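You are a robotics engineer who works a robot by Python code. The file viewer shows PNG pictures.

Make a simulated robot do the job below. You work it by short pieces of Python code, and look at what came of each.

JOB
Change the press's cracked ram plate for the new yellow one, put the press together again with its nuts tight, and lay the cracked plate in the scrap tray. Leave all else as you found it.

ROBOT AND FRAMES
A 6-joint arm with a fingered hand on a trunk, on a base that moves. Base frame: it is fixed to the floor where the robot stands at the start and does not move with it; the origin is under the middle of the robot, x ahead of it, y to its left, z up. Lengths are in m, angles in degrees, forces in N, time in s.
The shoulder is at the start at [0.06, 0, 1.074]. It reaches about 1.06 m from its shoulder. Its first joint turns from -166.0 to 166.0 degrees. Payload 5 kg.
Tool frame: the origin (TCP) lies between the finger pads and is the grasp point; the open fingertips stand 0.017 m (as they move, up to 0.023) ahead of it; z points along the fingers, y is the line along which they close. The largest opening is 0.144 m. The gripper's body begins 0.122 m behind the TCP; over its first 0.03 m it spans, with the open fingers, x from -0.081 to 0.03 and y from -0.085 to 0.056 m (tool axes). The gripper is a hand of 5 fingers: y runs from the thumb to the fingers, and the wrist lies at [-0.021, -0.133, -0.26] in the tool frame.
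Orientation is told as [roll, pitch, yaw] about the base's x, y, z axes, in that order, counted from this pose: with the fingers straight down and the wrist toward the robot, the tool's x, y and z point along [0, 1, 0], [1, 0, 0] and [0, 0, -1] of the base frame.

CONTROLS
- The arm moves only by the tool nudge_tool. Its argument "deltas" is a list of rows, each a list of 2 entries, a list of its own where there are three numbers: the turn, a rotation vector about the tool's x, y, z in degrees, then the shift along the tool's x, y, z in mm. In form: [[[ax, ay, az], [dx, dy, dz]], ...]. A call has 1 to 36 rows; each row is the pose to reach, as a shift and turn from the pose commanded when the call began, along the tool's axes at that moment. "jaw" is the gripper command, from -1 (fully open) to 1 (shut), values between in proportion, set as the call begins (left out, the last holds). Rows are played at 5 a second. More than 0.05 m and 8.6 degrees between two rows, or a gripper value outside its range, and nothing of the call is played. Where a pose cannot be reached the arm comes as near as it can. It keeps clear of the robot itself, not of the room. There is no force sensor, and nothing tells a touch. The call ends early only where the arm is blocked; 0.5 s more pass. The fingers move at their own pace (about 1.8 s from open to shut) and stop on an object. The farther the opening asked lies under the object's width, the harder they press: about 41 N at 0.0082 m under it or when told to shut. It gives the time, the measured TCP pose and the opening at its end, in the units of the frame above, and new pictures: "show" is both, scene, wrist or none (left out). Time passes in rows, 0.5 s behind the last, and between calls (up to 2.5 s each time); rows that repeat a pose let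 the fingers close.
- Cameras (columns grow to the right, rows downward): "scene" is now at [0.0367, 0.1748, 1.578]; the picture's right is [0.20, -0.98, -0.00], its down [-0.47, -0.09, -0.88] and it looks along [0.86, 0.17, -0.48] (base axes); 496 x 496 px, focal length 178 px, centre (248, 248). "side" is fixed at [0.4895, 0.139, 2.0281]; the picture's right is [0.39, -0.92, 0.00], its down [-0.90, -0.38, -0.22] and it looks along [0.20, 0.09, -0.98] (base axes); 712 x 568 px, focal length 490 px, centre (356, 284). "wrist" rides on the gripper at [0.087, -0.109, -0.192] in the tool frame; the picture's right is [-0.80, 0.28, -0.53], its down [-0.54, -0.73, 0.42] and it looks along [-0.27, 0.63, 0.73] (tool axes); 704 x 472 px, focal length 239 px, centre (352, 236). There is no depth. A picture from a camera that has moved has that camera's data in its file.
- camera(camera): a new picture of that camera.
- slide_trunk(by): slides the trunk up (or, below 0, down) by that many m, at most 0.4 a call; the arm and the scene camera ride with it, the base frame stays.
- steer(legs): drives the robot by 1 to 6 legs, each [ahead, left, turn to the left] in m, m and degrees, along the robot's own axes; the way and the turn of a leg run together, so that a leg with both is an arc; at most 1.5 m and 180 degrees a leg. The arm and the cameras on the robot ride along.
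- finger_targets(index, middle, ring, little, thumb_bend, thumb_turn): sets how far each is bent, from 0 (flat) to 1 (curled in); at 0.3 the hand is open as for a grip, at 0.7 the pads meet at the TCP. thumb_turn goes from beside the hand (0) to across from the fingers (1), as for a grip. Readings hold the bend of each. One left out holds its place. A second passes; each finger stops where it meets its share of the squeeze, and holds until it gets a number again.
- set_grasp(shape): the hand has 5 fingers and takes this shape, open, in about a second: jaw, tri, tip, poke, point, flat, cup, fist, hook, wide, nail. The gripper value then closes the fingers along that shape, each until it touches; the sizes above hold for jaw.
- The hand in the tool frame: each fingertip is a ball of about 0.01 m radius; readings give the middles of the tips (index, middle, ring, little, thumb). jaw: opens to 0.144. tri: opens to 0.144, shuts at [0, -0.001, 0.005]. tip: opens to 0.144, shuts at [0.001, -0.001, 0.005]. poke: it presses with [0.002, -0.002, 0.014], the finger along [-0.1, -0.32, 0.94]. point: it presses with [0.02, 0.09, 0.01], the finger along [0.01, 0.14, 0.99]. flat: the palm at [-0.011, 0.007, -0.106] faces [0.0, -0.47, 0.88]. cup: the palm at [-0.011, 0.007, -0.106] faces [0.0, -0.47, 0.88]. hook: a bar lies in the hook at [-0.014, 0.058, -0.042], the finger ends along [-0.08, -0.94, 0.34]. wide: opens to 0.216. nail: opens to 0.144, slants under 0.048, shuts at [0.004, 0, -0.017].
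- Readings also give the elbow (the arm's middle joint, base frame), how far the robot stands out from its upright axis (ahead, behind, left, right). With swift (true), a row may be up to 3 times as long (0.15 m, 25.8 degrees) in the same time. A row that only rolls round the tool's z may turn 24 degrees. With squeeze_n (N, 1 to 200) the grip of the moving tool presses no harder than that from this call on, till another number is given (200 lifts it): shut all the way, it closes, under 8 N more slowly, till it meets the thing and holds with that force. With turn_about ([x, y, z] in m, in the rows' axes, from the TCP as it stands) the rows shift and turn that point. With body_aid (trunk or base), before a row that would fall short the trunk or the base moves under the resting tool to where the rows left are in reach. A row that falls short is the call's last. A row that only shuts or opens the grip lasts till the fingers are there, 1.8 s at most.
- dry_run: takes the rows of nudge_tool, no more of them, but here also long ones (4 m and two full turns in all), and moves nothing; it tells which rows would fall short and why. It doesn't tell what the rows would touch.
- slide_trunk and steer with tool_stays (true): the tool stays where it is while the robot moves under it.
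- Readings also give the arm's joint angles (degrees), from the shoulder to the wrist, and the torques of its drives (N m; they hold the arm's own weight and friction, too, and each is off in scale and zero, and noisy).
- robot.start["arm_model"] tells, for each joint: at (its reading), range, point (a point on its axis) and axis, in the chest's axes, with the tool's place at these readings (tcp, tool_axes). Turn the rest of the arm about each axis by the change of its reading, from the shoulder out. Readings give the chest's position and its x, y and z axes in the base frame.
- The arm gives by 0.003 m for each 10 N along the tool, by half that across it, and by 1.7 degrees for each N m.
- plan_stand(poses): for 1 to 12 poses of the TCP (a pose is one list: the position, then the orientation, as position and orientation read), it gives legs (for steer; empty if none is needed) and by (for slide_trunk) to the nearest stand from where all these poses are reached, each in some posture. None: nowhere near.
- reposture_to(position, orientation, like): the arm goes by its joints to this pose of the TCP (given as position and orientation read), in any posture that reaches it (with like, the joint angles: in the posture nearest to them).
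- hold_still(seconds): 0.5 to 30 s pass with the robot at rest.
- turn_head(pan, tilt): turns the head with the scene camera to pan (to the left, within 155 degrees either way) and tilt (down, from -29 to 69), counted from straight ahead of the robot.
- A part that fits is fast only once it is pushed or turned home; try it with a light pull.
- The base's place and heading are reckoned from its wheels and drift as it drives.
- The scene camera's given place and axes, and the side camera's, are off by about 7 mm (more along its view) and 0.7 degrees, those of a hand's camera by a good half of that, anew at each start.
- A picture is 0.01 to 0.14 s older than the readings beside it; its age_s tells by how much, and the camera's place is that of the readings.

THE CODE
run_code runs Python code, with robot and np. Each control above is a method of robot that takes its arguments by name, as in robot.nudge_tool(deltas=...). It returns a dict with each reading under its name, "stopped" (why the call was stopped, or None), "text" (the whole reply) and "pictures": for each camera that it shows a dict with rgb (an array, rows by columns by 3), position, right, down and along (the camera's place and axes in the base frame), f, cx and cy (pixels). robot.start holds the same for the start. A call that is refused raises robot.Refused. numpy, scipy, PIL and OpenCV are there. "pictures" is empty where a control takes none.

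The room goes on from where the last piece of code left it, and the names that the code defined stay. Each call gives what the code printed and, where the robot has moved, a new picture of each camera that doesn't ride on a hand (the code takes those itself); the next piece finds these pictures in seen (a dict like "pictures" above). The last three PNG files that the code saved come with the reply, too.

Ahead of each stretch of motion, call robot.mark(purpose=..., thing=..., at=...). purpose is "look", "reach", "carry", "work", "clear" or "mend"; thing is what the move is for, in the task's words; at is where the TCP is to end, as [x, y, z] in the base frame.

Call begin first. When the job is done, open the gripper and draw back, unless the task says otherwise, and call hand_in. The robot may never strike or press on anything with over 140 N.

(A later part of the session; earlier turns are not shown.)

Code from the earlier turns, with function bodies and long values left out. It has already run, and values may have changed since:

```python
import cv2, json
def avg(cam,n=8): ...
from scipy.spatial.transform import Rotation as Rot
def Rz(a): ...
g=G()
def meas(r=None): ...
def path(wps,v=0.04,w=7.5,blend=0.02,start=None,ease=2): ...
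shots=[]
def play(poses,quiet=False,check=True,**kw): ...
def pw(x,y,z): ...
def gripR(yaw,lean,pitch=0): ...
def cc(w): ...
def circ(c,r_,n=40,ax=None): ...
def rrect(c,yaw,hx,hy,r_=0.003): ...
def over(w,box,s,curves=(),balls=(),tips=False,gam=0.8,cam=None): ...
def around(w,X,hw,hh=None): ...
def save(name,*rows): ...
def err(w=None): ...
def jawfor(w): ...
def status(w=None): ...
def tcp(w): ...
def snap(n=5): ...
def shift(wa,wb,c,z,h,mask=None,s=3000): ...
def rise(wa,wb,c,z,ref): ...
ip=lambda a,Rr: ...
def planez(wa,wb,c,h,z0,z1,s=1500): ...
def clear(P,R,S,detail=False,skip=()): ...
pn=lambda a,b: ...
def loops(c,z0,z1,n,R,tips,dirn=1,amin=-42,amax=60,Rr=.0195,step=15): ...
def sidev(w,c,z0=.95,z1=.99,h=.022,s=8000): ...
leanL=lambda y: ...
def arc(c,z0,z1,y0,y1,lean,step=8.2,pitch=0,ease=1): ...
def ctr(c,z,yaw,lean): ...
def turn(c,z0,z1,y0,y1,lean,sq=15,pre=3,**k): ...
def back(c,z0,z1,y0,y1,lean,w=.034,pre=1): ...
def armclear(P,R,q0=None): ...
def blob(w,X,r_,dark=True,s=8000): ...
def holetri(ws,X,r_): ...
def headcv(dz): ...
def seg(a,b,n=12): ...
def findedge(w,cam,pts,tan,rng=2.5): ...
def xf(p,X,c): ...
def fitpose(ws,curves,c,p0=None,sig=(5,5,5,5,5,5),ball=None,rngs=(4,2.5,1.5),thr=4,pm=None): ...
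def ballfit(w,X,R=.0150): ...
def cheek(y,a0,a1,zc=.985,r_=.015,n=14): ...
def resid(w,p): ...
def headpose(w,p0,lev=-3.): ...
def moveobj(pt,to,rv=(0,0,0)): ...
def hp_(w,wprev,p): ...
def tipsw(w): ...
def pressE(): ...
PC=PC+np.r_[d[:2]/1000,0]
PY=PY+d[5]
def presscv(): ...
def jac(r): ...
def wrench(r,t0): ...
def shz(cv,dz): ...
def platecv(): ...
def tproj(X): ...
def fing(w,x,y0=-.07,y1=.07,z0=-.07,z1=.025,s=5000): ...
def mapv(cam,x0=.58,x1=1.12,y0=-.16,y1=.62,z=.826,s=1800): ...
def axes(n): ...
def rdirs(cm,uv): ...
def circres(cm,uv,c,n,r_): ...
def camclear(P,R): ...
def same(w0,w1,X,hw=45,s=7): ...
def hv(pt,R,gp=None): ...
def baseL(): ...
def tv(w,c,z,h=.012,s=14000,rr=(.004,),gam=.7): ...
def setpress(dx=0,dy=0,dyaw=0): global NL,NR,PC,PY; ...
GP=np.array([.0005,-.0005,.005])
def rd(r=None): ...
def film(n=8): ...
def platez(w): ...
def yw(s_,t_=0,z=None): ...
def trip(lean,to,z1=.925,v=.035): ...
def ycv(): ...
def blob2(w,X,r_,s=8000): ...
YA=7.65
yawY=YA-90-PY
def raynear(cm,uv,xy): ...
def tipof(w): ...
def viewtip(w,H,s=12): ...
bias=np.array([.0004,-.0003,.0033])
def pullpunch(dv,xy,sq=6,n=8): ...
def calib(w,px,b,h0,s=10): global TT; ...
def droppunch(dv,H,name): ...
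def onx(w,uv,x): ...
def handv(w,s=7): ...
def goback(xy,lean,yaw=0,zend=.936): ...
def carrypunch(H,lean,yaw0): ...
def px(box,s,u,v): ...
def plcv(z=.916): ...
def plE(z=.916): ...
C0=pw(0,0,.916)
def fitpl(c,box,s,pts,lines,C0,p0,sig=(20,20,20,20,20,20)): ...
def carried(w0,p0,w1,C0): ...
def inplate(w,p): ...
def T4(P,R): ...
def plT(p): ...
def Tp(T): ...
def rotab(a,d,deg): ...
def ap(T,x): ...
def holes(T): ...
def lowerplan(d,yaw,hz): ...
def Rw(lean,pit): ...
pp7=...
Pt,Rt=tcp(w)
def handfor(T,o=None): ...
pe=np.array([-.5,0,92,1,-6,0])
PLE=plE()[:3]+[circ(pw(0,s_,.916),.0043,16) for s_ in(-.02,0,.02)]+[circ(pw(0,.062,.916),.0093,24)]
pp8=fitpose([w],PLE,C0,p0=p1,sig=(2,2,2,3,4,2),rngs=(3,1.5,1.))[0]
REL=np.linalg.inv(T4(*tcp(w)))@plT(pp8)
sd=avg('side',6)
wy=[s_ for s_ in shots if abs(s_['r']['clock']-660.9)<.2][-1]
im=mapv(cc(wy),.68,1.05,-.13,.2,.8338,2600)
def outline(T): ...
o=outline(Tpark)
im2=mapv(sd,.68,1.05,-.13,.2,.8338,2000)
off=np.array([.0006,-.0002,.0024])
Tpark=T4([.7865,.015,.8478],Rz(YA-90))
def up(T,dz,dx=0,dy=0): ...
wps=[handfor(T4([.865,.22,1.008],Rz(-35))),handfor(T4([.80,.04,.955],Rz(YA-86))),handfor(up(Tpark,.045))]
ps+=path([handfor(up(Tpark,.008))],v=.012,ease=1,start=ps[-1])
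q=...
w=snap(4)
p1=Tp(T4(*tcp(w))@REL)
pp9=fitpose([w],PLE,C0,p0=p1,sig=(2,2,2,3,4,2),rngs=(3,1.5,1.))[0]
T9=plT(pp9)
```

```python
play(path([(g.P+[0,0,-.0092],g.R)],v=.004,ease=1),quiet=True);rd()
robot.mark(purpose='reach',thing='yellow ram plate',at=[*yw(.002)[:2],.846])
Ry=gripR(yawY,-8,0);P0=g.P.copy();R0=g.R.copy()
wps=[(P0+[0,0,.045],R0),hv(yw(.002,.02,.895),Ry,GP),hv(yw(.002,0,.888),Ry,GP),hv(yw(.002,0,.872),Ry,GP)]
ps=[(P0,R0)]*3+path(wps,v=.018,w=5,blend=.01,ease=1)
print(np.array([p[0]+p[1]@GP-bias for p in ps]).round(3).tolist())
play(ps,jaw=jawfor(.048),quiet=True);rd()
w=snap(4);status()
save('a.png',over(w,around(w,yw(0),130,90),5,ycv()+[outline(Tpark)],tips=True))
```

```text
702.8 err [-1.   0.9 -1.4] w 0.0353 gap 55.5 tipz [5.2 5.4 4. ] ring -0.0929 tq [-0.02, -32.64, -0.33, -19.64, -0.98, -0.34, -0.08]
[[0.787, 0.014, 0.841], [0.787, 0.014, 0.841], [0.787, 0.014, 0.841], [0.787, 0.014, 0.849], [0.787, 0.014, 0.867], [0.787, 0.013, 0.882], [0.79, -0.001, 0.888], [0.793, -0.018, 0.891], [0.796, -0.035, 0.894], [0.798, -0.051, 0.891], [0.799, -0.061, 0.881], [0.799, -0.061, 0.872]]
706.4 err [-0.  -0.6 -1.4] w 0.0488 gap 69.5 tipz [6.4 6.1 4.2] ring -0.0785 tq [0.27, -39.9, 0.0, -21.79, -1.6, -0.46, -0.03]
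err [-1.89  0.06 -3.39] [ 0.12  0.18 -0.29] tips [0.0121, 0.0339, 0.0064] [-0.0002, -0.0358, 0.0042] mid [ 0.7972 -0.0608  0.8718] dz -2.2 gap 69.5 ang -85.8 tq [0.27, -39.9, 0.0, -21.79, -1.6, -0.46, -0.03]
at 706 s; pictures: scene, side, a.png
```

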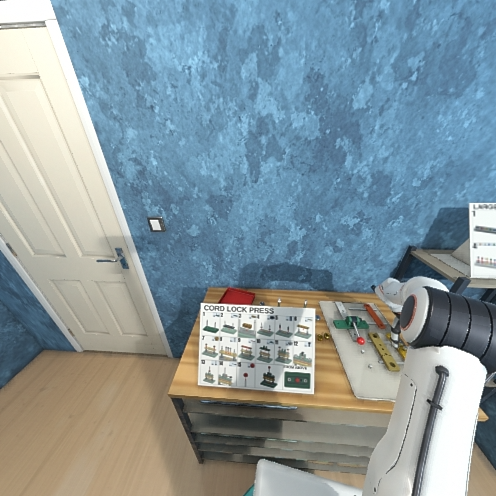

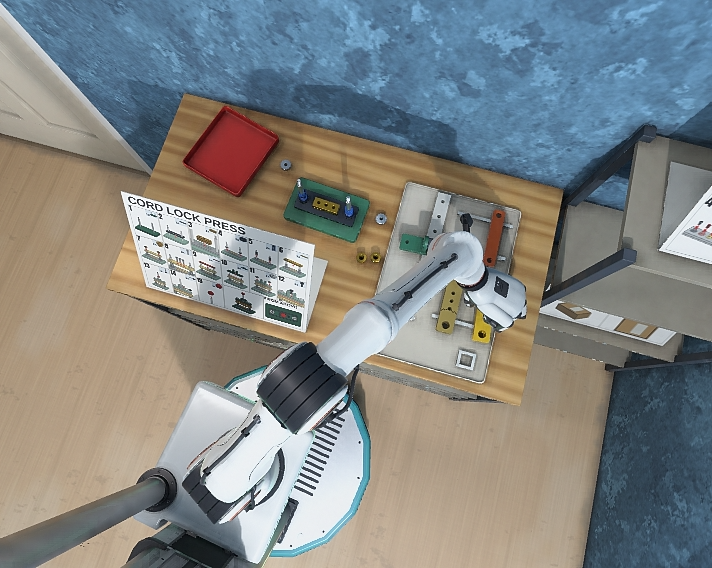

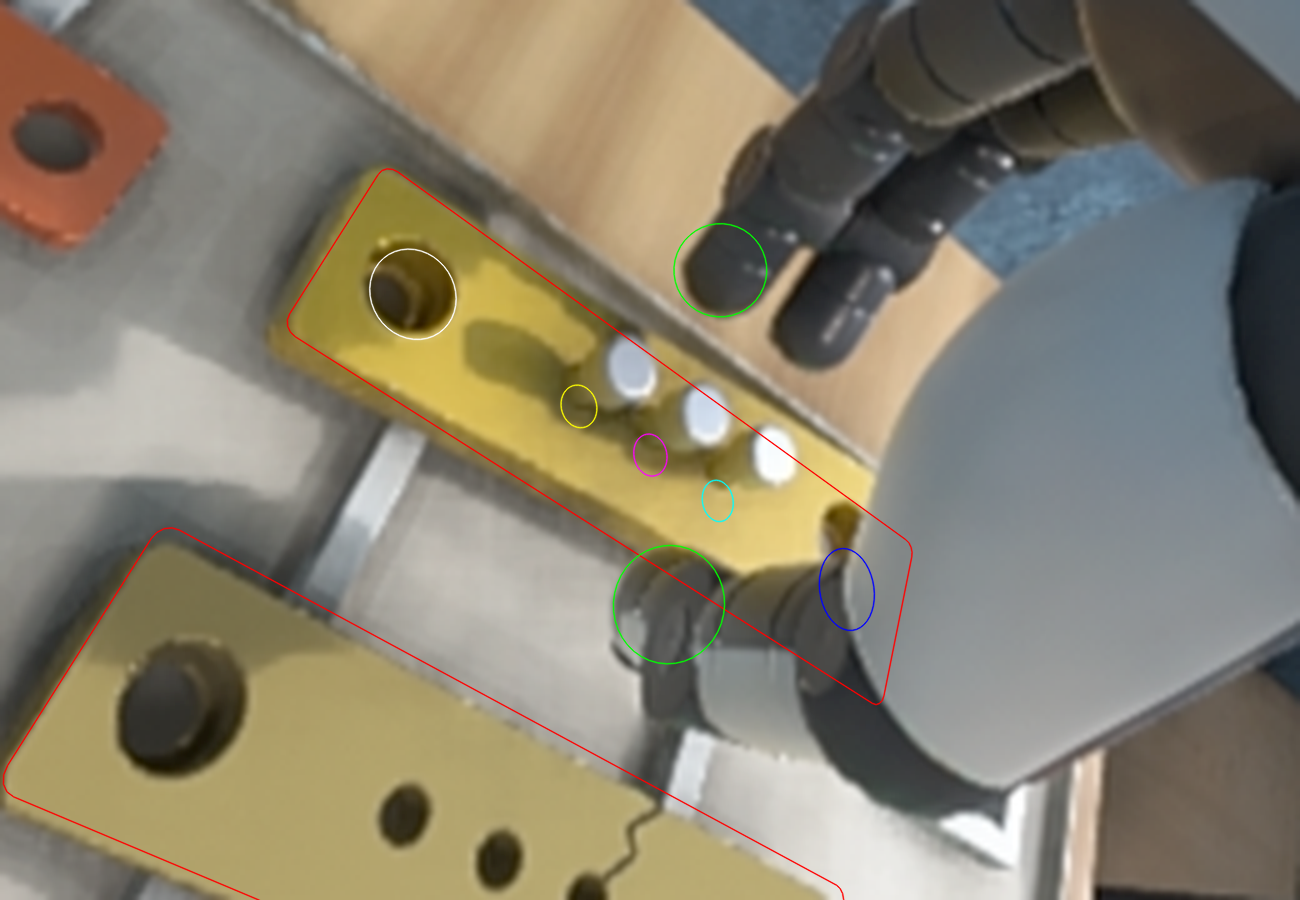

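```python
c=cc(w);box=around(w,yw(0),130,90)
p0=Tp(T4(yw(0),Rz(YA-90)));print(p0)
pts=[(pw(0,.062,.916),(411,286))]
lines=[((pw(-.02,.08,.916),pw(.02,.08,.916)),[(300,295),(370,180)]),((pw(-.02,.08,.916),pw(-.02,0,.916)),[(330,348),(600,495),(720,560)]),((pw(.02,.08,.916),pw(.02,0,.916)),[(430,185),(560,272),(850,452)]),((pw(-.02,.08,.902),pw(-.02,0,.902)),[(300,368),(440,438),(620,540)])]
pY=fitpl(c,box,5,pts,lines,C0,p0,sig=(10,10,1,1.5,1.5,10));print((pY-p0).round(2))
YE=plE()[:3]+[seg(pw(.02,.03,.916),pw(.02,-.04,.916)),seg(pw(-.02,.01,.916),pw(-.02,-.02,.916)),seg(pw(-.02,.075,.902),pw(-.02,.0,.902)),circ(pw(0,.062,.916),.0093,24)]
pY=fitpose([w],YE,C0,p0=pY,sig=(3,3,1,1.5,1.5,2),rngs=(1.5,1.))[0];print((pY-p0).round(2));TY=plT(pY);print(TY.round(4))
cvY=plcv()+[circ(pw(0,-.062,.916),.0095)]+[circ(pw(0,s_,.931),.0068) for s_ in(-.02,0,.02)]
save('a.png',over(w,around(w,yw(0),75,55),8,[xf(pY,c_,C0) for c_ in cvY],tips=True))
sd=avg('side',6);save('b.png',over(sd,around(sd,yw(0),60,60),7,[xf(pY,c_,C0) for c_ in cvY]+[outline(Tpark)]))
```

```text
[ -89.0169 -458.4925  -68.        0.        0.      -85.5477]
res [ 0.8 -0.5 -0.4  0.9 -0.2 -0.2 -0.3 -0.5  0.3 -0.2  0.3 -0.5  0.5]
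sd [0.4 0.5 0.9 1.1 1.1 0.6]
[ 1.26 -6.5  -0.13 -1.18  0.93  3.52]
[ 1.48 -5.97 -0.78 -1.21  0.83  3.73]
[[ 0.1972  0.9801  0.0227  0.7988]
 [-0.9804  0.1971  0.0059 -0.0672]
 [ 0.0013 -0.0235  0.9997  0.8472]
 [ 0.      0.      0.      1.    ]]
at 706 s; pictures: a.png, b.png
```

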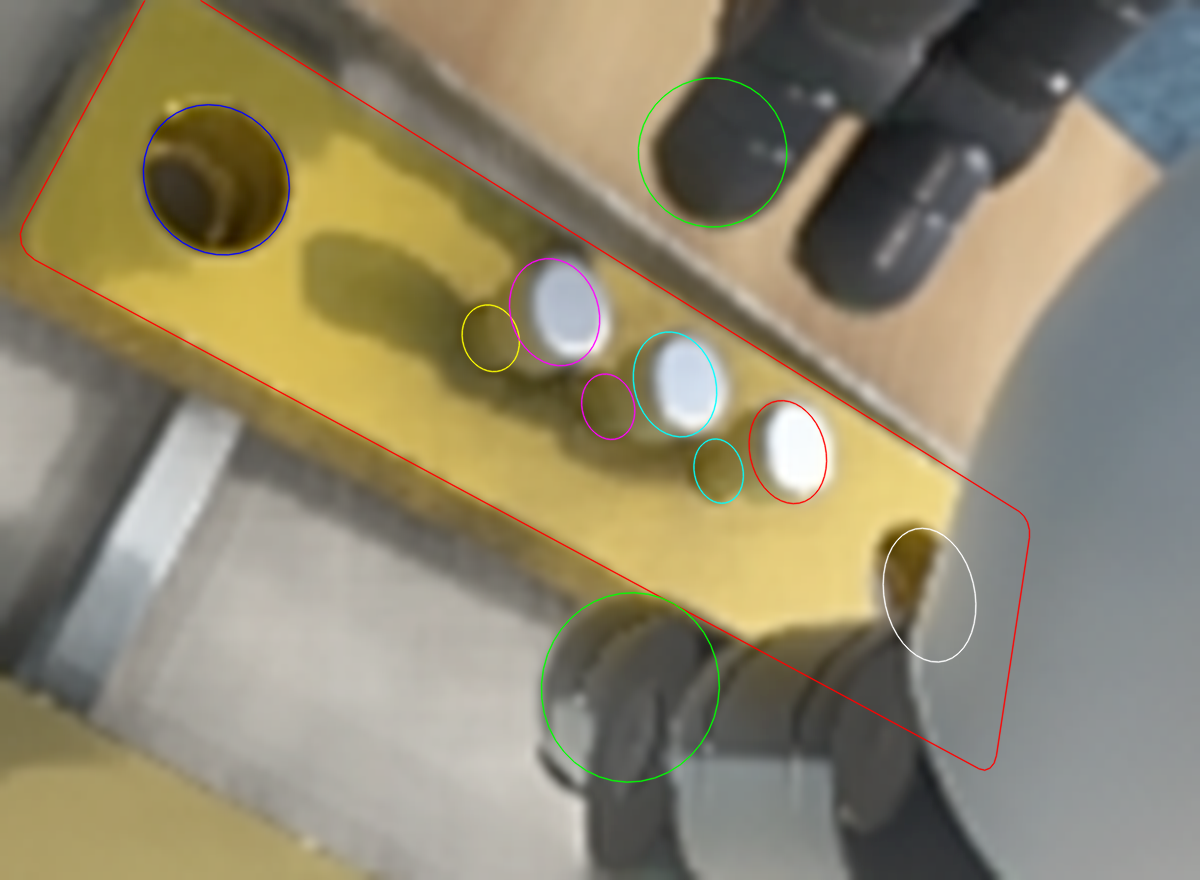

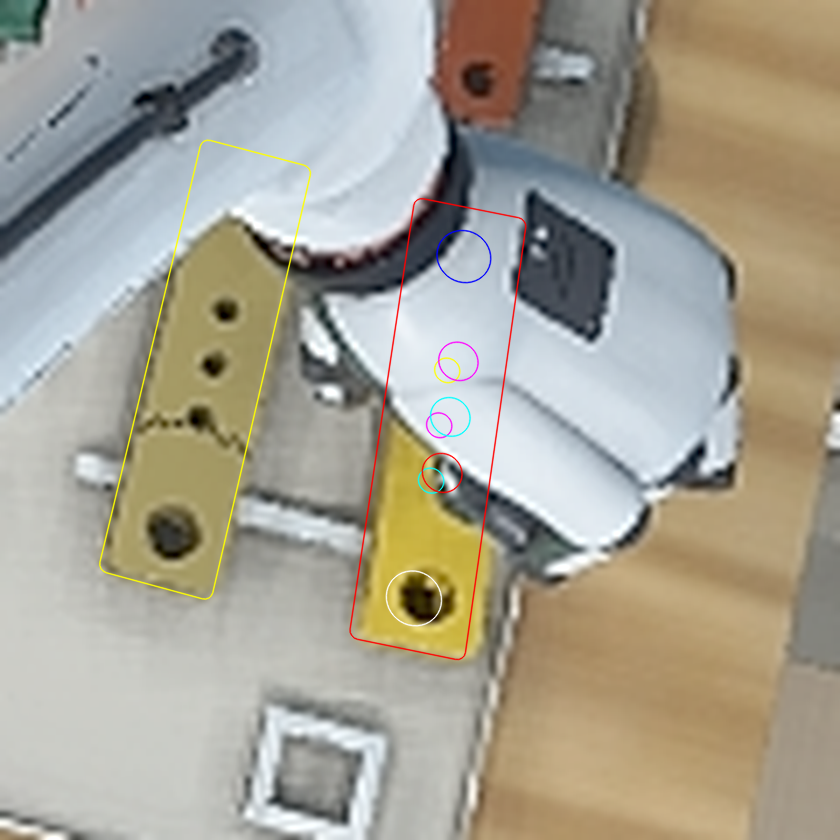

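```python
YA2=np.degrees(np.arctan2(TY[1,1],TY[0,1]));print(YA2)
YC=TY[:2,3].copy()+[0,-.0004];YA=YA2+.2;yawY=YA-90-PY
Ry=gripR(yawY,-8,0)
tg=hv(yw(.003,0,.8415),Ry,GP)
ps=path([(tg[0]+[0,0,.018],Ry),tg],v=.009,blend=.005,ease=1)
play(ps,quiet=True);rd()
w=snap(3);status()
pY=fitpose([w],YE,C0,p0=pY,sig=(2,2,1,1.5,1.5,2),rngs=(2,1.))[0];print(plT(pY)[:3,3]);print(inplate(w,pY))
save('a.png',over(w,around(w,yw(0),110,80),6,[xf(pY,c_,C0) for c_ in cvY],tips=True))
```

```text
11.373043243173665
709.7 err [-3.2 -3.1 12.6] w 0.049 gap 68.2 tipz [5.4 5.1 4.2] ring -0.0785 tq [-0.94, -23.03, -0.89, -7.69, 2.1, 0.07, -0.46]
err [-2.71 -2.2  11.08] [-1.28  0.8  -0.26] tips [0.012, 0.0317, 0.0054] [-0.0002, -0.0358, 0.0042] mid [ 0.8004 -0.0689  0.8562] dz -3.0 gap 68.2 ang -163.9 tq [-0.94, -23.03, -0.89, -7.69, 2.1, 0.07, -0.46]
[ 0.8006 -0.0688  0.8466]
[[ 15.6 -32.1   7.7]
 [ -7.3 -36.    8.1]
 [-34.5   0.9  93.3]
 [-51.6   0.3 103.1]
 [ -3.9  33.5  11.4]]
at 710 s; pictures: scene, side, a.png
```

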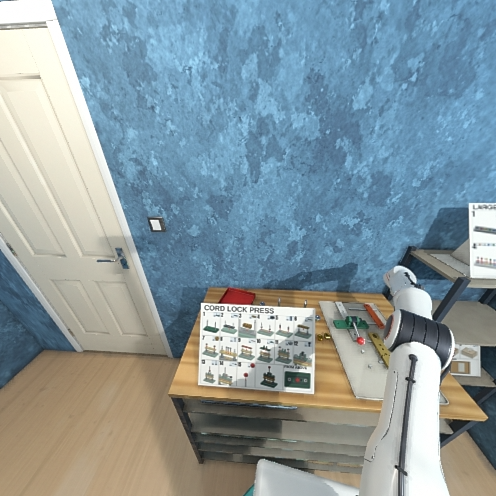

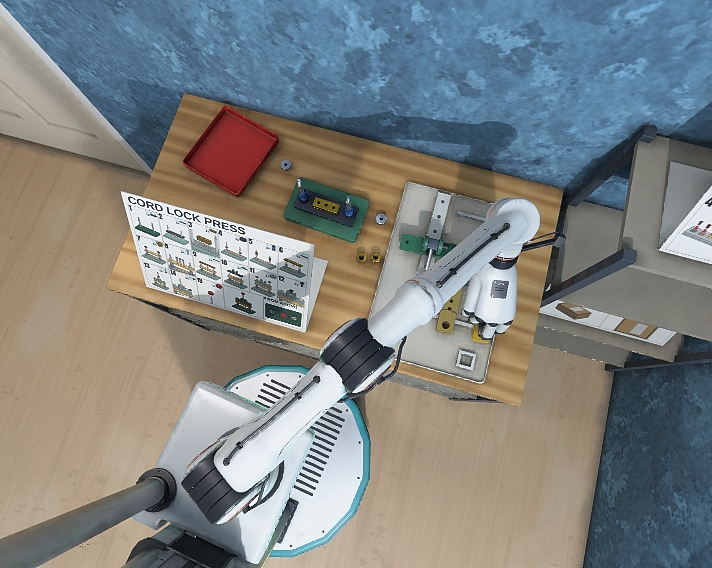

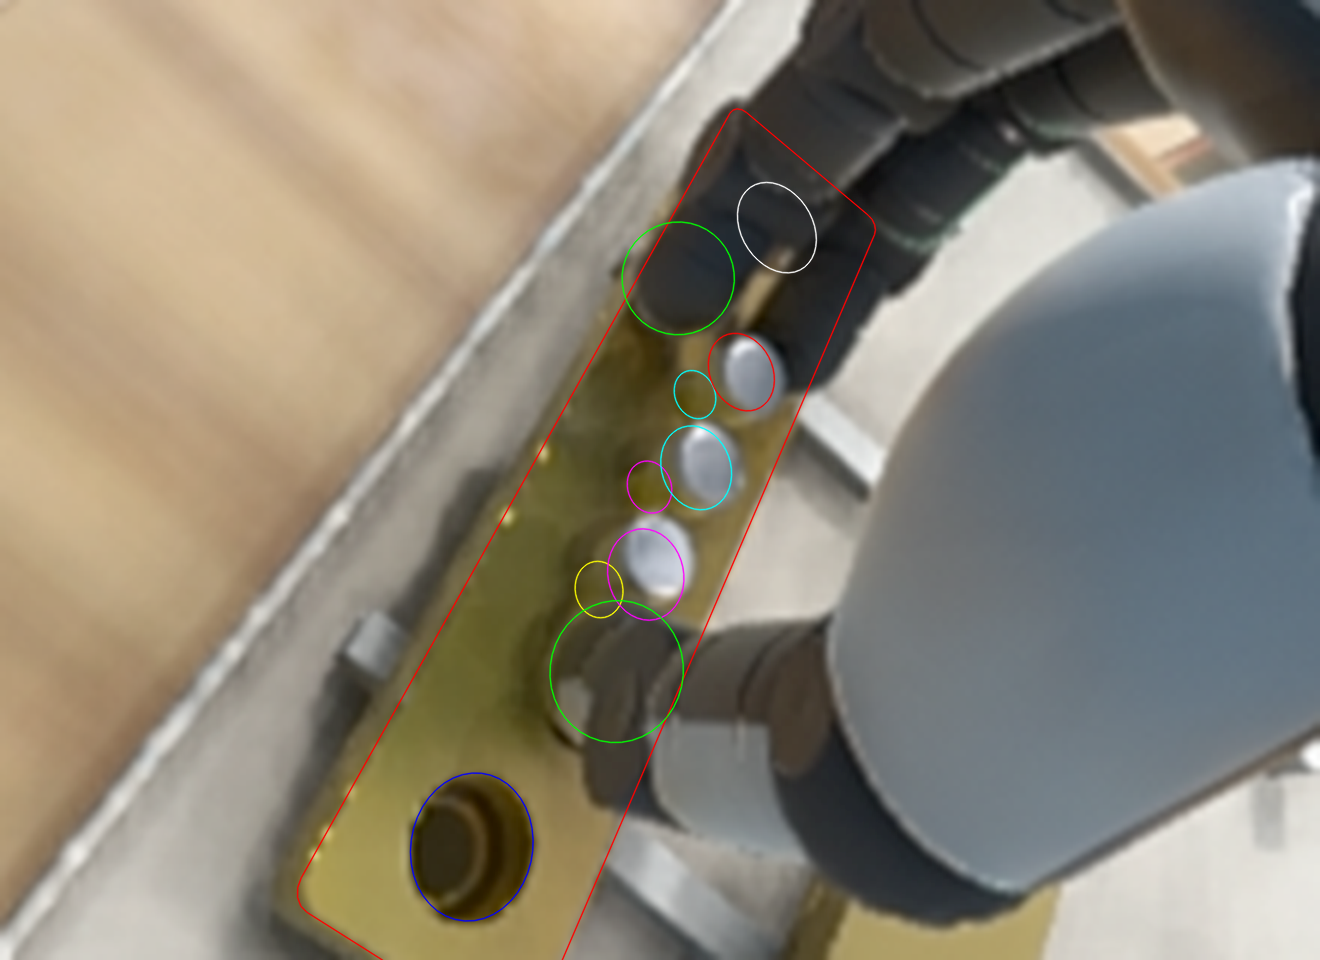

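```python
import types,dis
used={}
def gl(co):
    s={i.argval for i in dis.get_instructions(co) if i.opname=='LOAD_GLOBAL'}
    for k in co.co_consts:
        if isinstance(k,types.CodeType): s|=gl(k)
    return s
for n_,f_ in list(globals().items()):
    if isinstance(f_,types.FunctionType) and f_.__globals__ is globals():
        for nm_ in gl(f_.__code__):
            if nm_ in globals() and not callable(globals()[nm_]) and not isinstance(globals()[nm_],types.ModuleType): used.setdefault(nm_,[]).append(n_)
for k_,v_ in used.items(): print(k_,v_[:8])
```

```text
robot ['avg', '_play0', 'feas', 'film', 'pullpunch', 'droppunch']
S0 ['sb', 'sa']
C0 ['cb', 'inplate', 'plT', 'Tp']
R0 ['Rof']
AM ['fk', 'ik']
g ['meas', 'sync', 'rows_of', 'brief', 'path', 'snap', '_play0', 'ikb']
CT ['camat', 'tcp', 'tproj', 'camclear']
CR ['camat', 'tcp', 'tproj']
BL ['cardpt']
TL ['cardpt', 'dcard', 'score']
BR ['cardpt']
TR ['cardpt']
ea ['dcard']
eb ['dcard']
Xa ['score']
base ['score']
cn ['score']
hp ['score']
Xb ['score']
X ['score']
free ['score']
shots ['snap', 'mount', 'resync', 'err', 'status']
hm ['feats']
sift ['feats']
MC ['BA']
c4 ['p4']
c3 ['p3']
PY ['pw', 'clear', 'gripR', 'status', 'elev', 'ip', 'headcv', 'presscv']
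PC ['pw', 'clear', 'headcv', 'setpress']
GP ['hover']
c5 ['p5']
c6 ['p6']
W1 ['mount']
W2 ['mount']
E ['cc', 'loc']
KF ['loc']
zt ['ip']
cR ['ip']
ti ['ip']
Rl ['ip']
Wn ['pn']
NL ['headcv', 'presscv']
box ['headcv']
CH ['headpose', 'resid', 'hp_']
ZC ['headpose']
headE ['headpose', 'resid']
kb ['headpose']
TIP ['hp_']
bias ['hp_', 'hv']
NR ['presscv']
GPN ['hv', 'goback', 'carrypunch']
HS ['setpress']
YC ['yw']
YA ['yw', 'ycv']
ZY ['yw']
yawY ['trip', 'goback', 'carrypunch']
TT ['tipof', 'calib', 'carrypunch']
TP ['lowerplan']
TH ['lowerplan']
a0 ['lowerplan']
ax ['lowerplan']
off ['handfor']
REL ['handfor']
at 710 s; pictures: none, as the robot has not moved
```

```python
R0=np.array([[0,1.,0],[1,0,0],[0,0,-1]])
def Rof(o,_B=R0.copy()): return Rot.from_euler('xyz',o,degrees=True).as_matrix()@_B
print(np.degrees(Rot.from_matrix(meas()[1]@g.R.T).as_rotvec()).round(2))
TY=plT(pY);YC=TY[:2,3].copy();YA=np.degrees(np.arctan2(TY[1,1],TY[0,1]));yawY=YA-90-PY;print(YC,YA)
Ry=gripR(yawY,-8,0);print(Ry.round(2))
robot.mark(purpose='mend',thing='yellow ram plate',at=[*yw(.002)[:2],.846])
a_=(g.P+[0,0,.044],g.R);b_=hv(yw(.003,0,.886),Ry,GP);c_=hv(yw(.003,0,.870),Ry,GP)
ps=path([(g.P+[0,0,.036],g.R)],v=.018,ease=1)[:-1];ps+=path([a_,b_,c_],v=.014,w=8,blend=.006,ease=1,start=ps[-1])
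print(np.array([p[0]+p[1]@GP-bias for p in ps]).round(3).tolist())
play(ps,quiet=True);rd()
w=snap(4);status()
pY=fitpose([w],YE,C0,p0=pY,sig=(3,3,1,1,1,3),rngs=(4,2,1.))[0];print(plT(pY).round(4));print(inplate(w,pY))
save('a.png',over(w,around(w,yw(0),110,80),6,[xf(pY,c_,C0) for c_ in cvY],tips=True))
```

```text
[-1.35  0.88 -0.19]
[ 0.8006 -0.0688] 12.516678596741672
[[ 0.97  0.22 -0.14]
 [ 0.21 -0.98 -0.03]
 [-0.14  0.   -0.99]]
[[0.802, -0.067, 0.85], [0.802, -0.067, 0.868], [0.802, -0.067, 0.875], [0.802, -0.067, 0.885], [0.802, -0.067, 0.886], [0.802, -0.067, 0.886], [0.802, -0.067, 0.886], [0.803, -0.067, 0.886], [0.803, -0.067, 0.886], [0.803, -0.067, 0.886], [0.803, -0.068, 0.886], [0.803, -0.068, 0.886], [0.803, -0.068, 0.886], [0.803, -0.068, 0.886], [0.804, -0.068, 0.877], [0.804, -0.068, 0.87]]
713.4 err [-1.2 -0.4 -1.3] w 0.0474 gap 69.8 tipz [6.4 5.4 4.1] ring -0.0785 tq [0.75, -37.61, -0.15, -22.82, -1.43, -0.51, 0.09]
err [-1.54  0.38 -2.79] [ 0.18  0.05 -0.3 ] tips [0.0119, 0.0342, 0.0064] [-0.0011, -0.0358, 0.0041] mid [ 0.8012 -0.0679  0.8707] dz -2.2 gap 69.9 ang -80.3 tq [0.75, -37.61, -0.15, -22.82, -1.43, -0.51, 0.09]
[[ 0.2067  0.9784 -0.0004  0.7994]
 [-0.9783  0.2067  0.012  -0.068 ]
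 [ 0.0118 -0.0021  0.9999  0.8466]
 [ 0.      0.      0.      1.    ]]
[[ 35.5  14.1  20.5]
 [ 35.4  -9.4  24.8]
 [ -6.8 -20.7 111.6]
 [ -8.3 -36.3 123.5]
 [-34.3   1.2  25.6]]
at 713 s; pictures: scene, side, a.png
```

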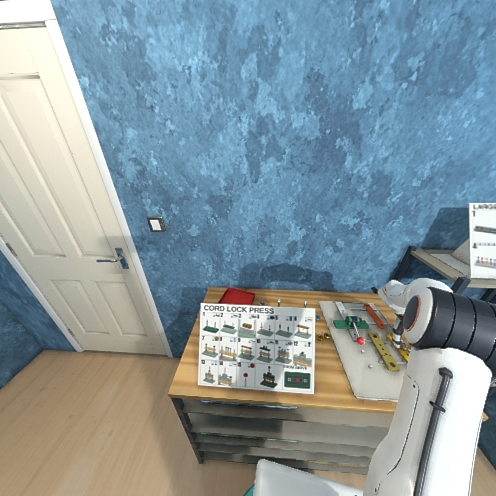

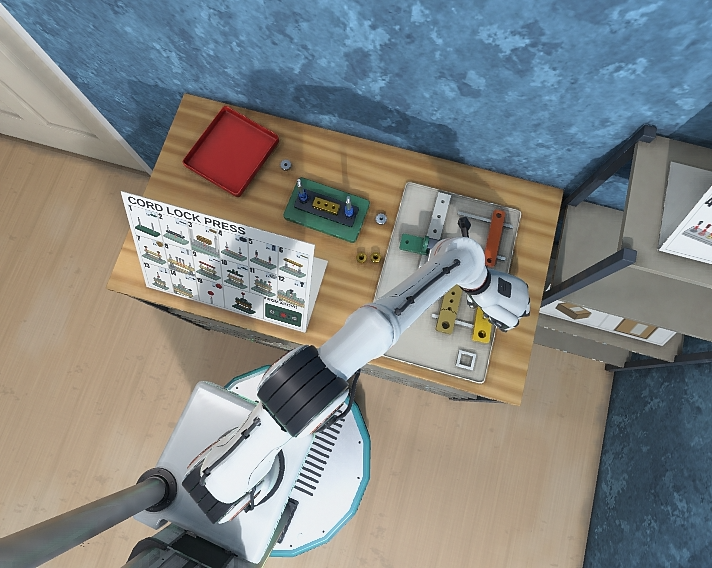

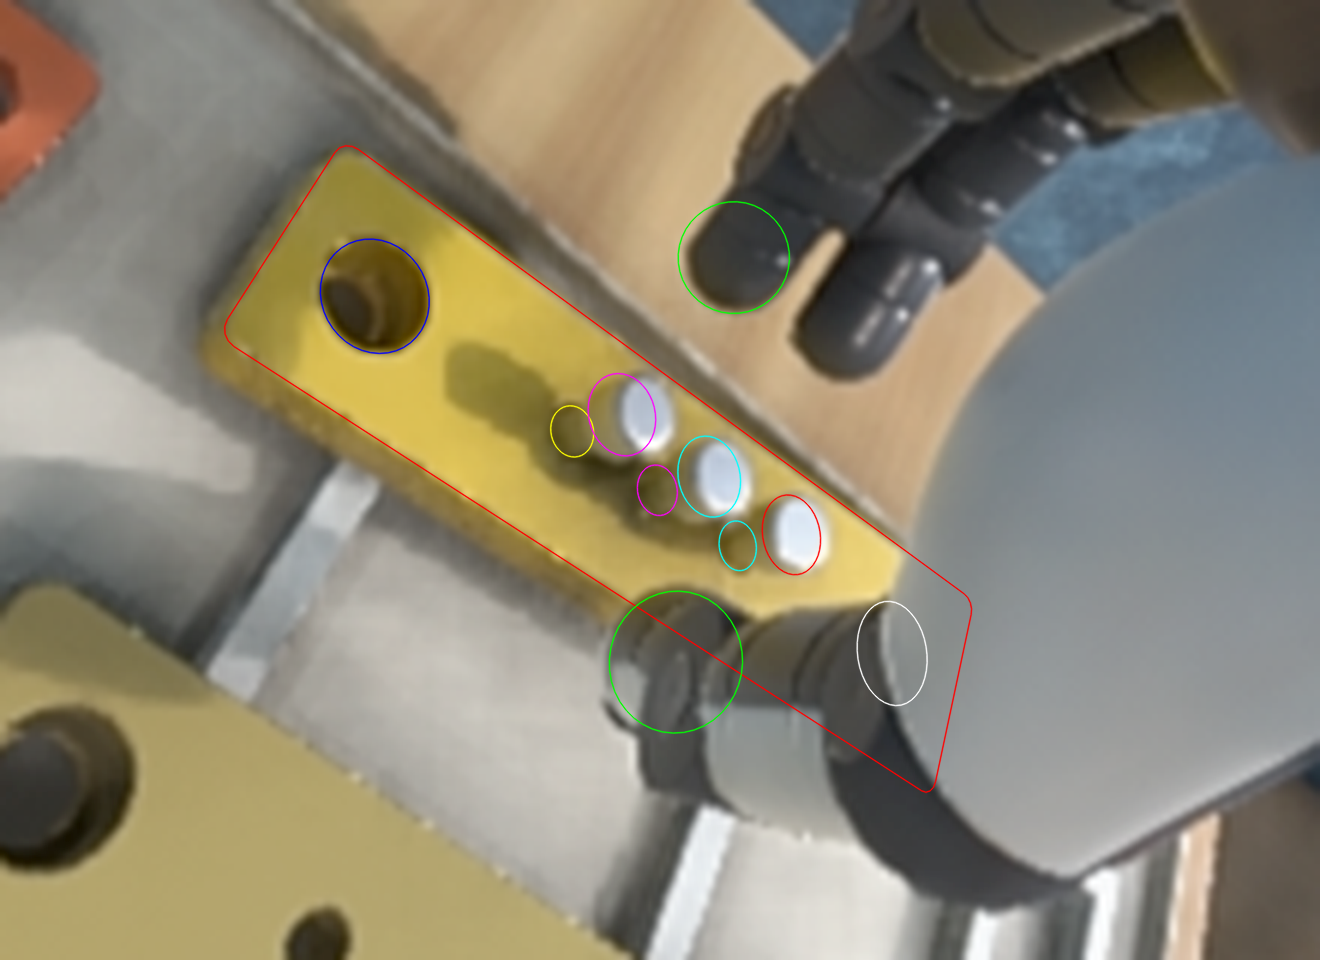

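```python
robot.mark(purpose='reach',thing='yellow ram plate',at=[.801,-.068,.846])
R2=gripR(yawY-.3,-7.5,-1.5);P2=g.P+g.R@GP-R2@GP+[0,.0005,-.0298]
play(path([(P2,R2)],v=.010,ease=1),quiet=True);rd()
w=snap(2);status();print(inplate(w,pY))
e_=err(w)[0]
assert e_[2]<0
play([(g.P,g.R)]*7,jaw=jawfor(.026),squeeze_n=28,quiet=True);rd()
w=snap(3);status()
pY=fitpose([w],YE,C0,p0=pY,sig=(3,3,1,1,1,3),rngs=(3,2,1.))[0];print(plT(pY).round(4));print(inplate(w,pY))
save('a.png',over(w,around(w,yw(0),110,80),6,[xf(pY,c_,C0) for c_ in cvY],tips=True))
```

```text
714.5 err [-1.1 -0.8 -0.3] w 0.0473 gap 68.2 tipz [6.1 5.4 4.1] ring -0.0785 tq [1.05, -38.15, -0.57, -20.03, -1.45, -0.28, 0.04]
err [-3.16 -1.8  -2.07] [ 0.18  0.23 -0.03] tips [0.0118, 0.0309, 0.0061] [-0.0011, -0.0358, 0.0041] mid [ 0.7994 -0.0688  0.8416] dz -0.3 gap 68.2 ang -80.4 tq [1.05, -38.15, -0.57, -20.03, -1.45, -0.28, 0.04]
[[ 33.3  12.1  -7.4]
 [ 36.4 -11.3  -3.5]
 [ -8.1 -23.1  82.2]
 [ -9.8 -38.8  93.9]
 [-33.4  -0.7  -4.4]]
716.7 err [-1.1 -0.9 -2.7] w 0.0332 gap 55.5 tipz [4.6 4.8 4.2] ring -0.0931 tq [0.33, -38.49, -0.05, -21.17, -1.39, -0.5, 0.01]
err [-2.96 -0.9  -2.9 ] [ 0.23  0.3  -0.09] tips [0.0131, 0.026, 0.0046] [-0.0007, -0.0294, 0.0042] mid [ 0.7999 -0.0679  0.8412] dz 0.6 gap 55.5 ang -80.6 tq [0.33, -38.49, -0.05, -21.17, -1.39, -0.5, 0.01]
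[[ 0.2149  0.9766 -0.0051  0.7979]
 [-0.9764  0.215   0.0204 -0.0682]
 [ 0.021   0.0006  0.9998  0.8466]
 [ 0.      0.      0.      1.    ]]
[[ 27.7  15.2  -7.4]
 [ 27.8 -11.1  -4. ]
 [ -4.6 -19.2  96. ]
 [ -6.  -35.4 105.1]
 [-27.8   1.9  -5.1]]
at 717 s; pictures: scene, side, a.png
```

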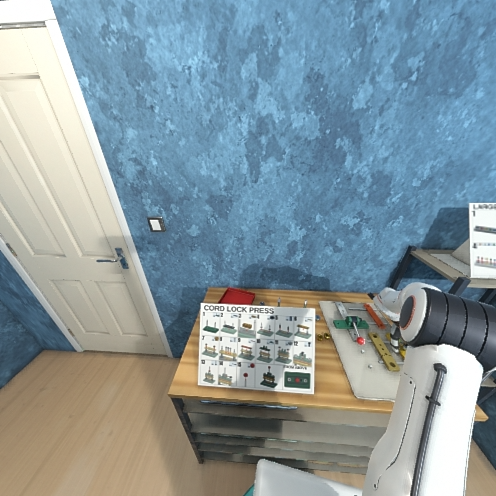

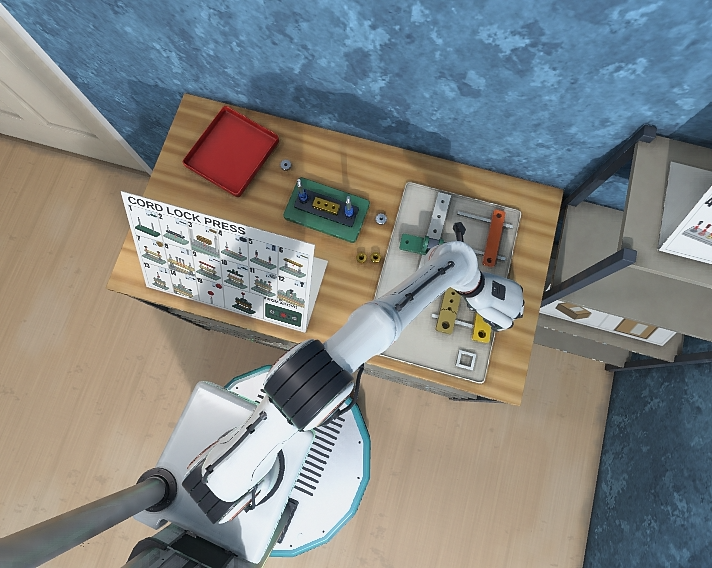

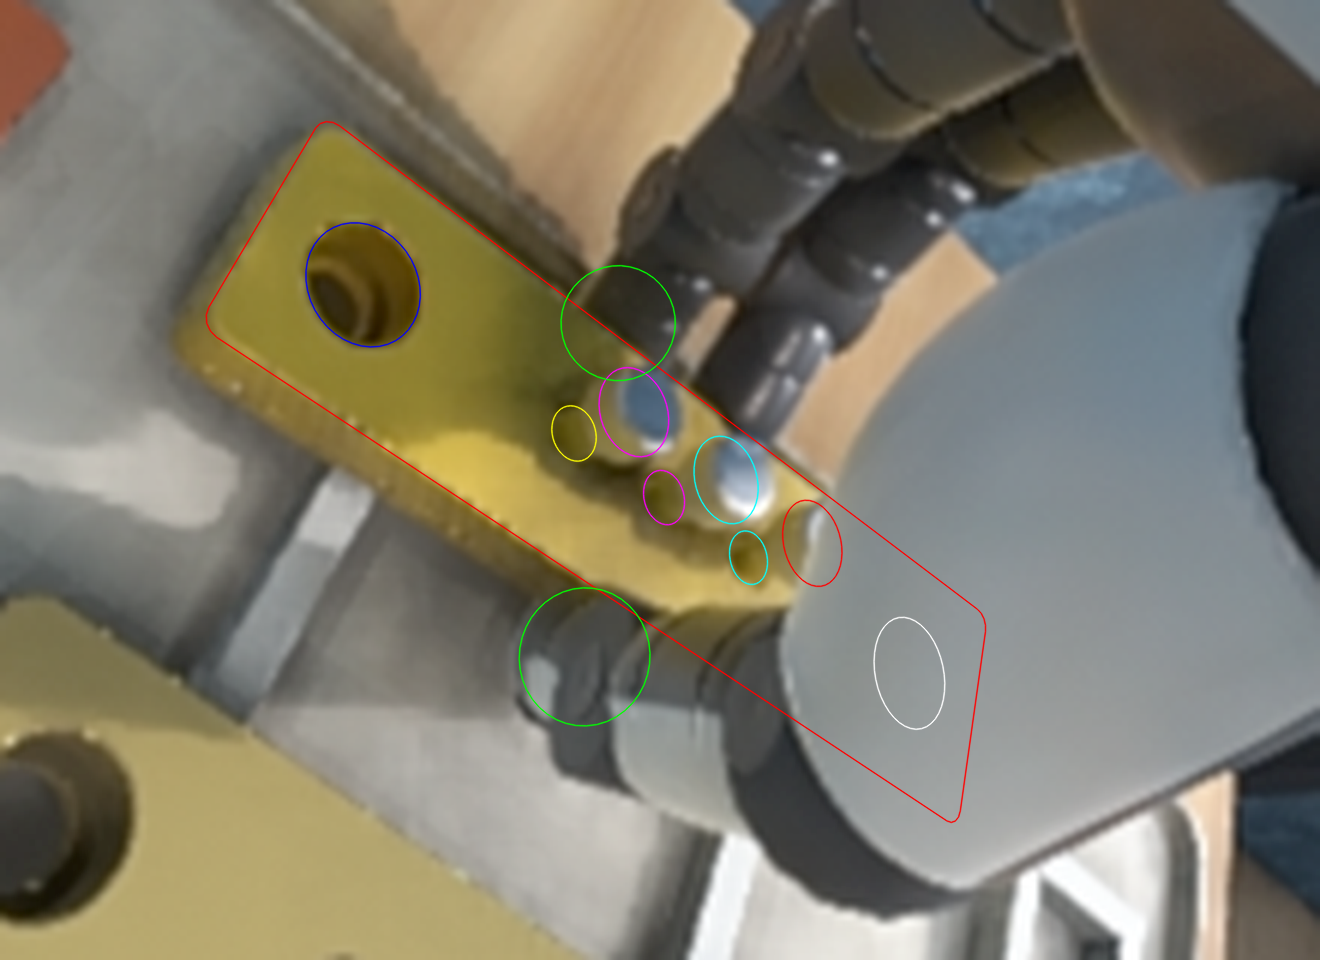

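```python
TY=plT(pY);ya=np.degrees(np.arctan2(TY[1,1],TY[0,1]))
TY=T4([*TY[:2,3],.8472],Rz(ya-90));REL=np.linalg.inv(T4(*tcp(w)))@TY
robot.mark(purpose='carry',thing='yellow ram plate',at=[*PC[:2],.915])
P0=g.P.copy()
play([(P0+[0,0,d*.001],g.R) for d in (2,6,13,23,35,46,52)],quiet=True);rd()
w=snap(3);status()
p1=Tp(T4(*tcp(w))@REL)
pY=fitpose([w],YE,C0,p0=p1,sig=(2,2,2,3,3,2),rngs=(3,2,1.))[0];print((pY-p1).round(2));print(inplate(w,pY))
cvY2=plcv()[:1]+plcv()[4:]+[circ(pw(0,s_,.924),.0068) for s_ in(-.02,0,.02)]
save('a.png',over(w,around(w,plT(pY)[:3,3],110,80),6,[xf(pY,c_,C0) for c_ in cvY2],tips=True))
```

```text
718.5 err [-1.8 -0.8 -0.4] w 0.0329 gap 55.5 tipz [4.6 4.8 4.2] ring -0.0931 tq [0.28, -39.85, -0.9, -24.35, -1.69, -0.42, -0.06]
err [-1.35 -0.04 -2.16] [ 0.25  0.11 -0.05] tips [0.0131, 0.026, 0.0046] [-0.0007, -0.0294, 0.0042] mid [ 0.8015 -0.067   0.894 ] dz 0.6 gap 55.5 ang -80.5 tq [0.28, -39.85, -0.9, -24.35, -1.69, -0.42, -0.06]
[ 0.1  -0.25 -1.5  -0.66 -0.59 -0.79]
[[ 27.3  15.6  -6.2]
 [ 27.7 -10.7  -2.9]
 [ -5.3 -19.6  96.8]
 [ -6.5 -35.9 105.9]
 [-28.    1.4  -4.4]]
at 718 s; pictures: scene, side, a.png
```

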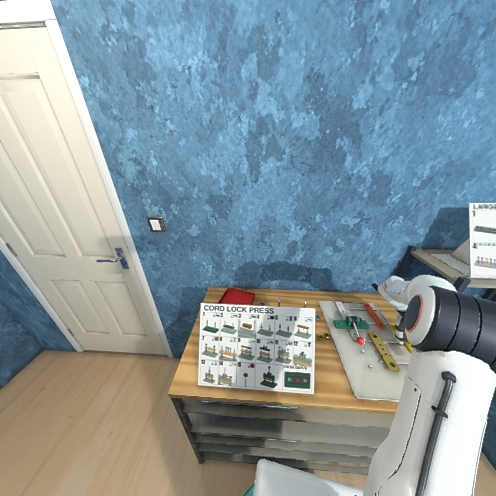

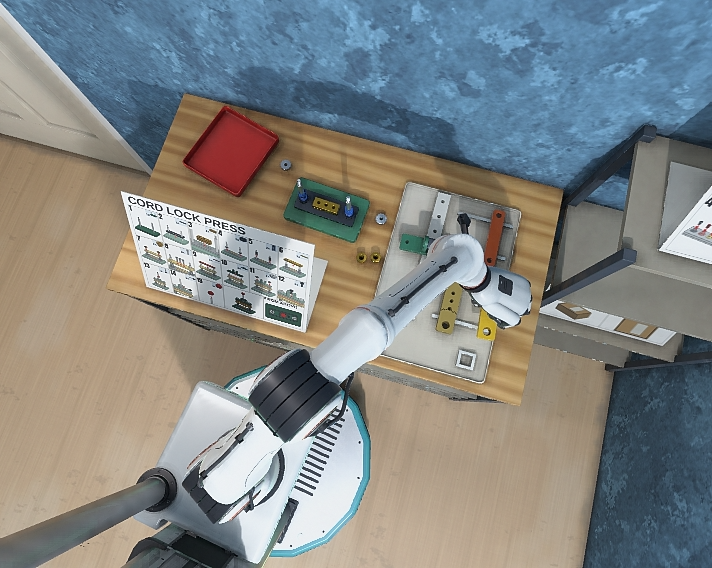

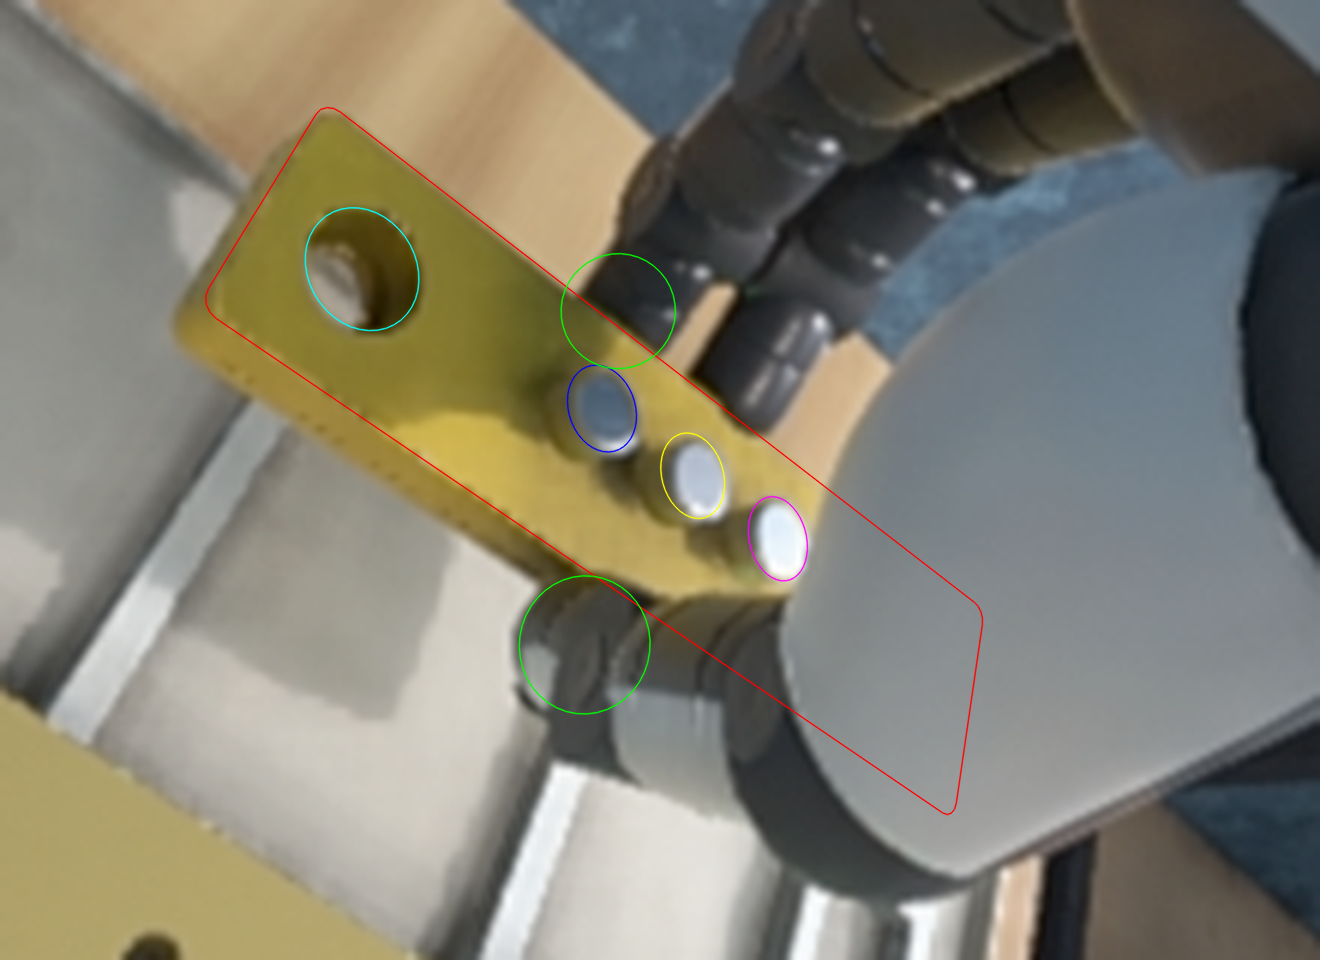

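```python
REL=np.linalg.inv(T4(*tcp(w)))@plT(p1+(pY-p1)*.6)
off=np.array([.0004,0,.0022])
Tseat=T4(pw(0,0,.916),Rz(PY))
wps=[handfor(T4([.803,-.058,.955],Rz(ya-88))),handfor(T4([.86,.2,1.012],Rz(-33))),handfor(T4(pw(-.002,-.012,1.012),Rz(PY-1))),handfor(up(Tseat,.09)),handfor(up(Tseat,.073))]
ps=path(wps[:4],v=.031,w=6.5,blend=.02,ease=3)[:-1];ps+=path(wps[4:],v=.009,ease=1,start=ps[-1])
q=None
for p in ps:
    a_,q,e_=armclear(*p,q);T_=T4(*p)@REL;print(a_,camclear(*p),q[4:].round(0),T_[:3,3].round(3),round(np.degrees(np.arctan2(T_[1,0],T_[0,0]))))
play(ps,quiet=True);rd()
w=snap(5);status()
p1=Tp(T4(*tcp(w))@REL)
pY=fitpose([w],YE,C0,p0=p1,sig=(2,2,2,3,3,2),rngs=(3,2,1.))[0];print(p1.round(2),pY.round(2));print(inplate(w,pY));print(holes(plT(pY)))
colcv=[circ(pw(0,.062,.966),.004),circ(pw(0,.062,.943),.006),circ(pw(0,.062,.902),.006)]
save('a.png',over(w,around(w,pw(0,0,.96),125,90),5,[xf(pY,c_,C0) for c_ in cvY2]+colcv+baseL(),tips=True))
```

```text
0.209 0.313 [-64.  57.  67.] [ 0.801 -0.066  0.908] -78
0.214 0.311 [-63.  58.  64.] [ 0.802 -0.064  0.923] -77
0.222 0.308 [-61.  60.  61.] [ 0.803 -0.06   0.944] -76
0.218 0.29 [-60.  59.  58.] [ 0.807 -0.042  0.961] -73
0.203 0.262 [-60.  57.  57.] [ 0.813 -0.014  0.967] -68
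0.189 0.235 [-59.  56.  56.] [0.819 0.014 0.973] -64
0.175 0.211 [-58.  54.  54.] [0.825 0.042 0.979] -59
0.162 0.19 [-57.  53.  52.] [0.831 0.07  0.985] -55
0.152 0.173 [-56.  51.  50.] [0.838 0.097 0.992] -50
0.145 0.16 [-55.  50.  48.] [0.844 0.125 0.998] -45
0.141 0.153 [-54.  49.  45.] [0.85  0.153 1.004] -41
0.139 0.15 [-52.  48.  42.] [0.856 0.181 1.01 ] -36
0.137 0.149 [-50.  47.  39.] [0.862 0.209 1.014] -31
0.134 0.144 [-48.  44.  36.] [0.866 0.238 1.014] -26
0.132 0.139 [-46.  42.  33.] [0.869 0.267 1.014] -20
0.132 0.134 [-43.  40.  29.] [0.873 0.296 1.014] -15
0.132 0.13 [-40.  38.  24.] [0.877 0.325 1.014] -9
0.133 0.127 [-36.  36.  19.] [0.881 0.355 1.014] -4
0.133 0.124 [-33.  35.  15.] [0.884 0.376 1.014] 0
0.13 0.121 [-32.  35.  14.] [0.886 0.39  1.01 ] 2
0.127 0.118 [-32.  34.  14.] [0.886 0.391 1.007] 3
0.121 0.113 [-33.  33.  15.] [0.886 0.394 1.001] 3
0.115 0.108 [-33.  32.  16.] [0.887 0.396 0.994] 3
0.112 0.106 [-33.  32.  16.] [0.887 0.397 0.991] 3
724.4 err [-1.3  0.  -1.4] w 0.0325 gap 55.6 tipz [4.7 5.6 4.2] ring -0.0931 tq [1.33, -33.26, -0.39, -27.77, -0.37, -2.17, -0.01]
err [-1.63  0.67 -2.26] [-0.15  0.12 -0.21] tips [0.012, 0.0262, 0.0047] [-0.0007, -0.0294, 0.0042] mid [0.885  0.3999 0.9837] dz -0.4 gap 55.6 ang 0.6 tq [1.33, -33.26, -0.39, -27.77, -0.37, -2.17, -0.01]
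[-1.24  0.68 72.96 -0.15  0.12 -0.21] [-1.12  0.5  72.56  0.69 -0.24 -0.06]
[[ 27.6  14.3  -6.6]
 [ 27.6  -9.5  -4. ]
 [ -5.3 -17.9  96.9]
 [ -6.6 -34.  106.2]
 [-28.    1.8  -4.6]]
[[-1.1, 0.5, 989.3], [-1.0, 0.7, 975.3], [-1.2, 0.5, 987.8], [-1.1, 0.7, 973.8]]
at 724 s; pictures: scene, side, a.png
```

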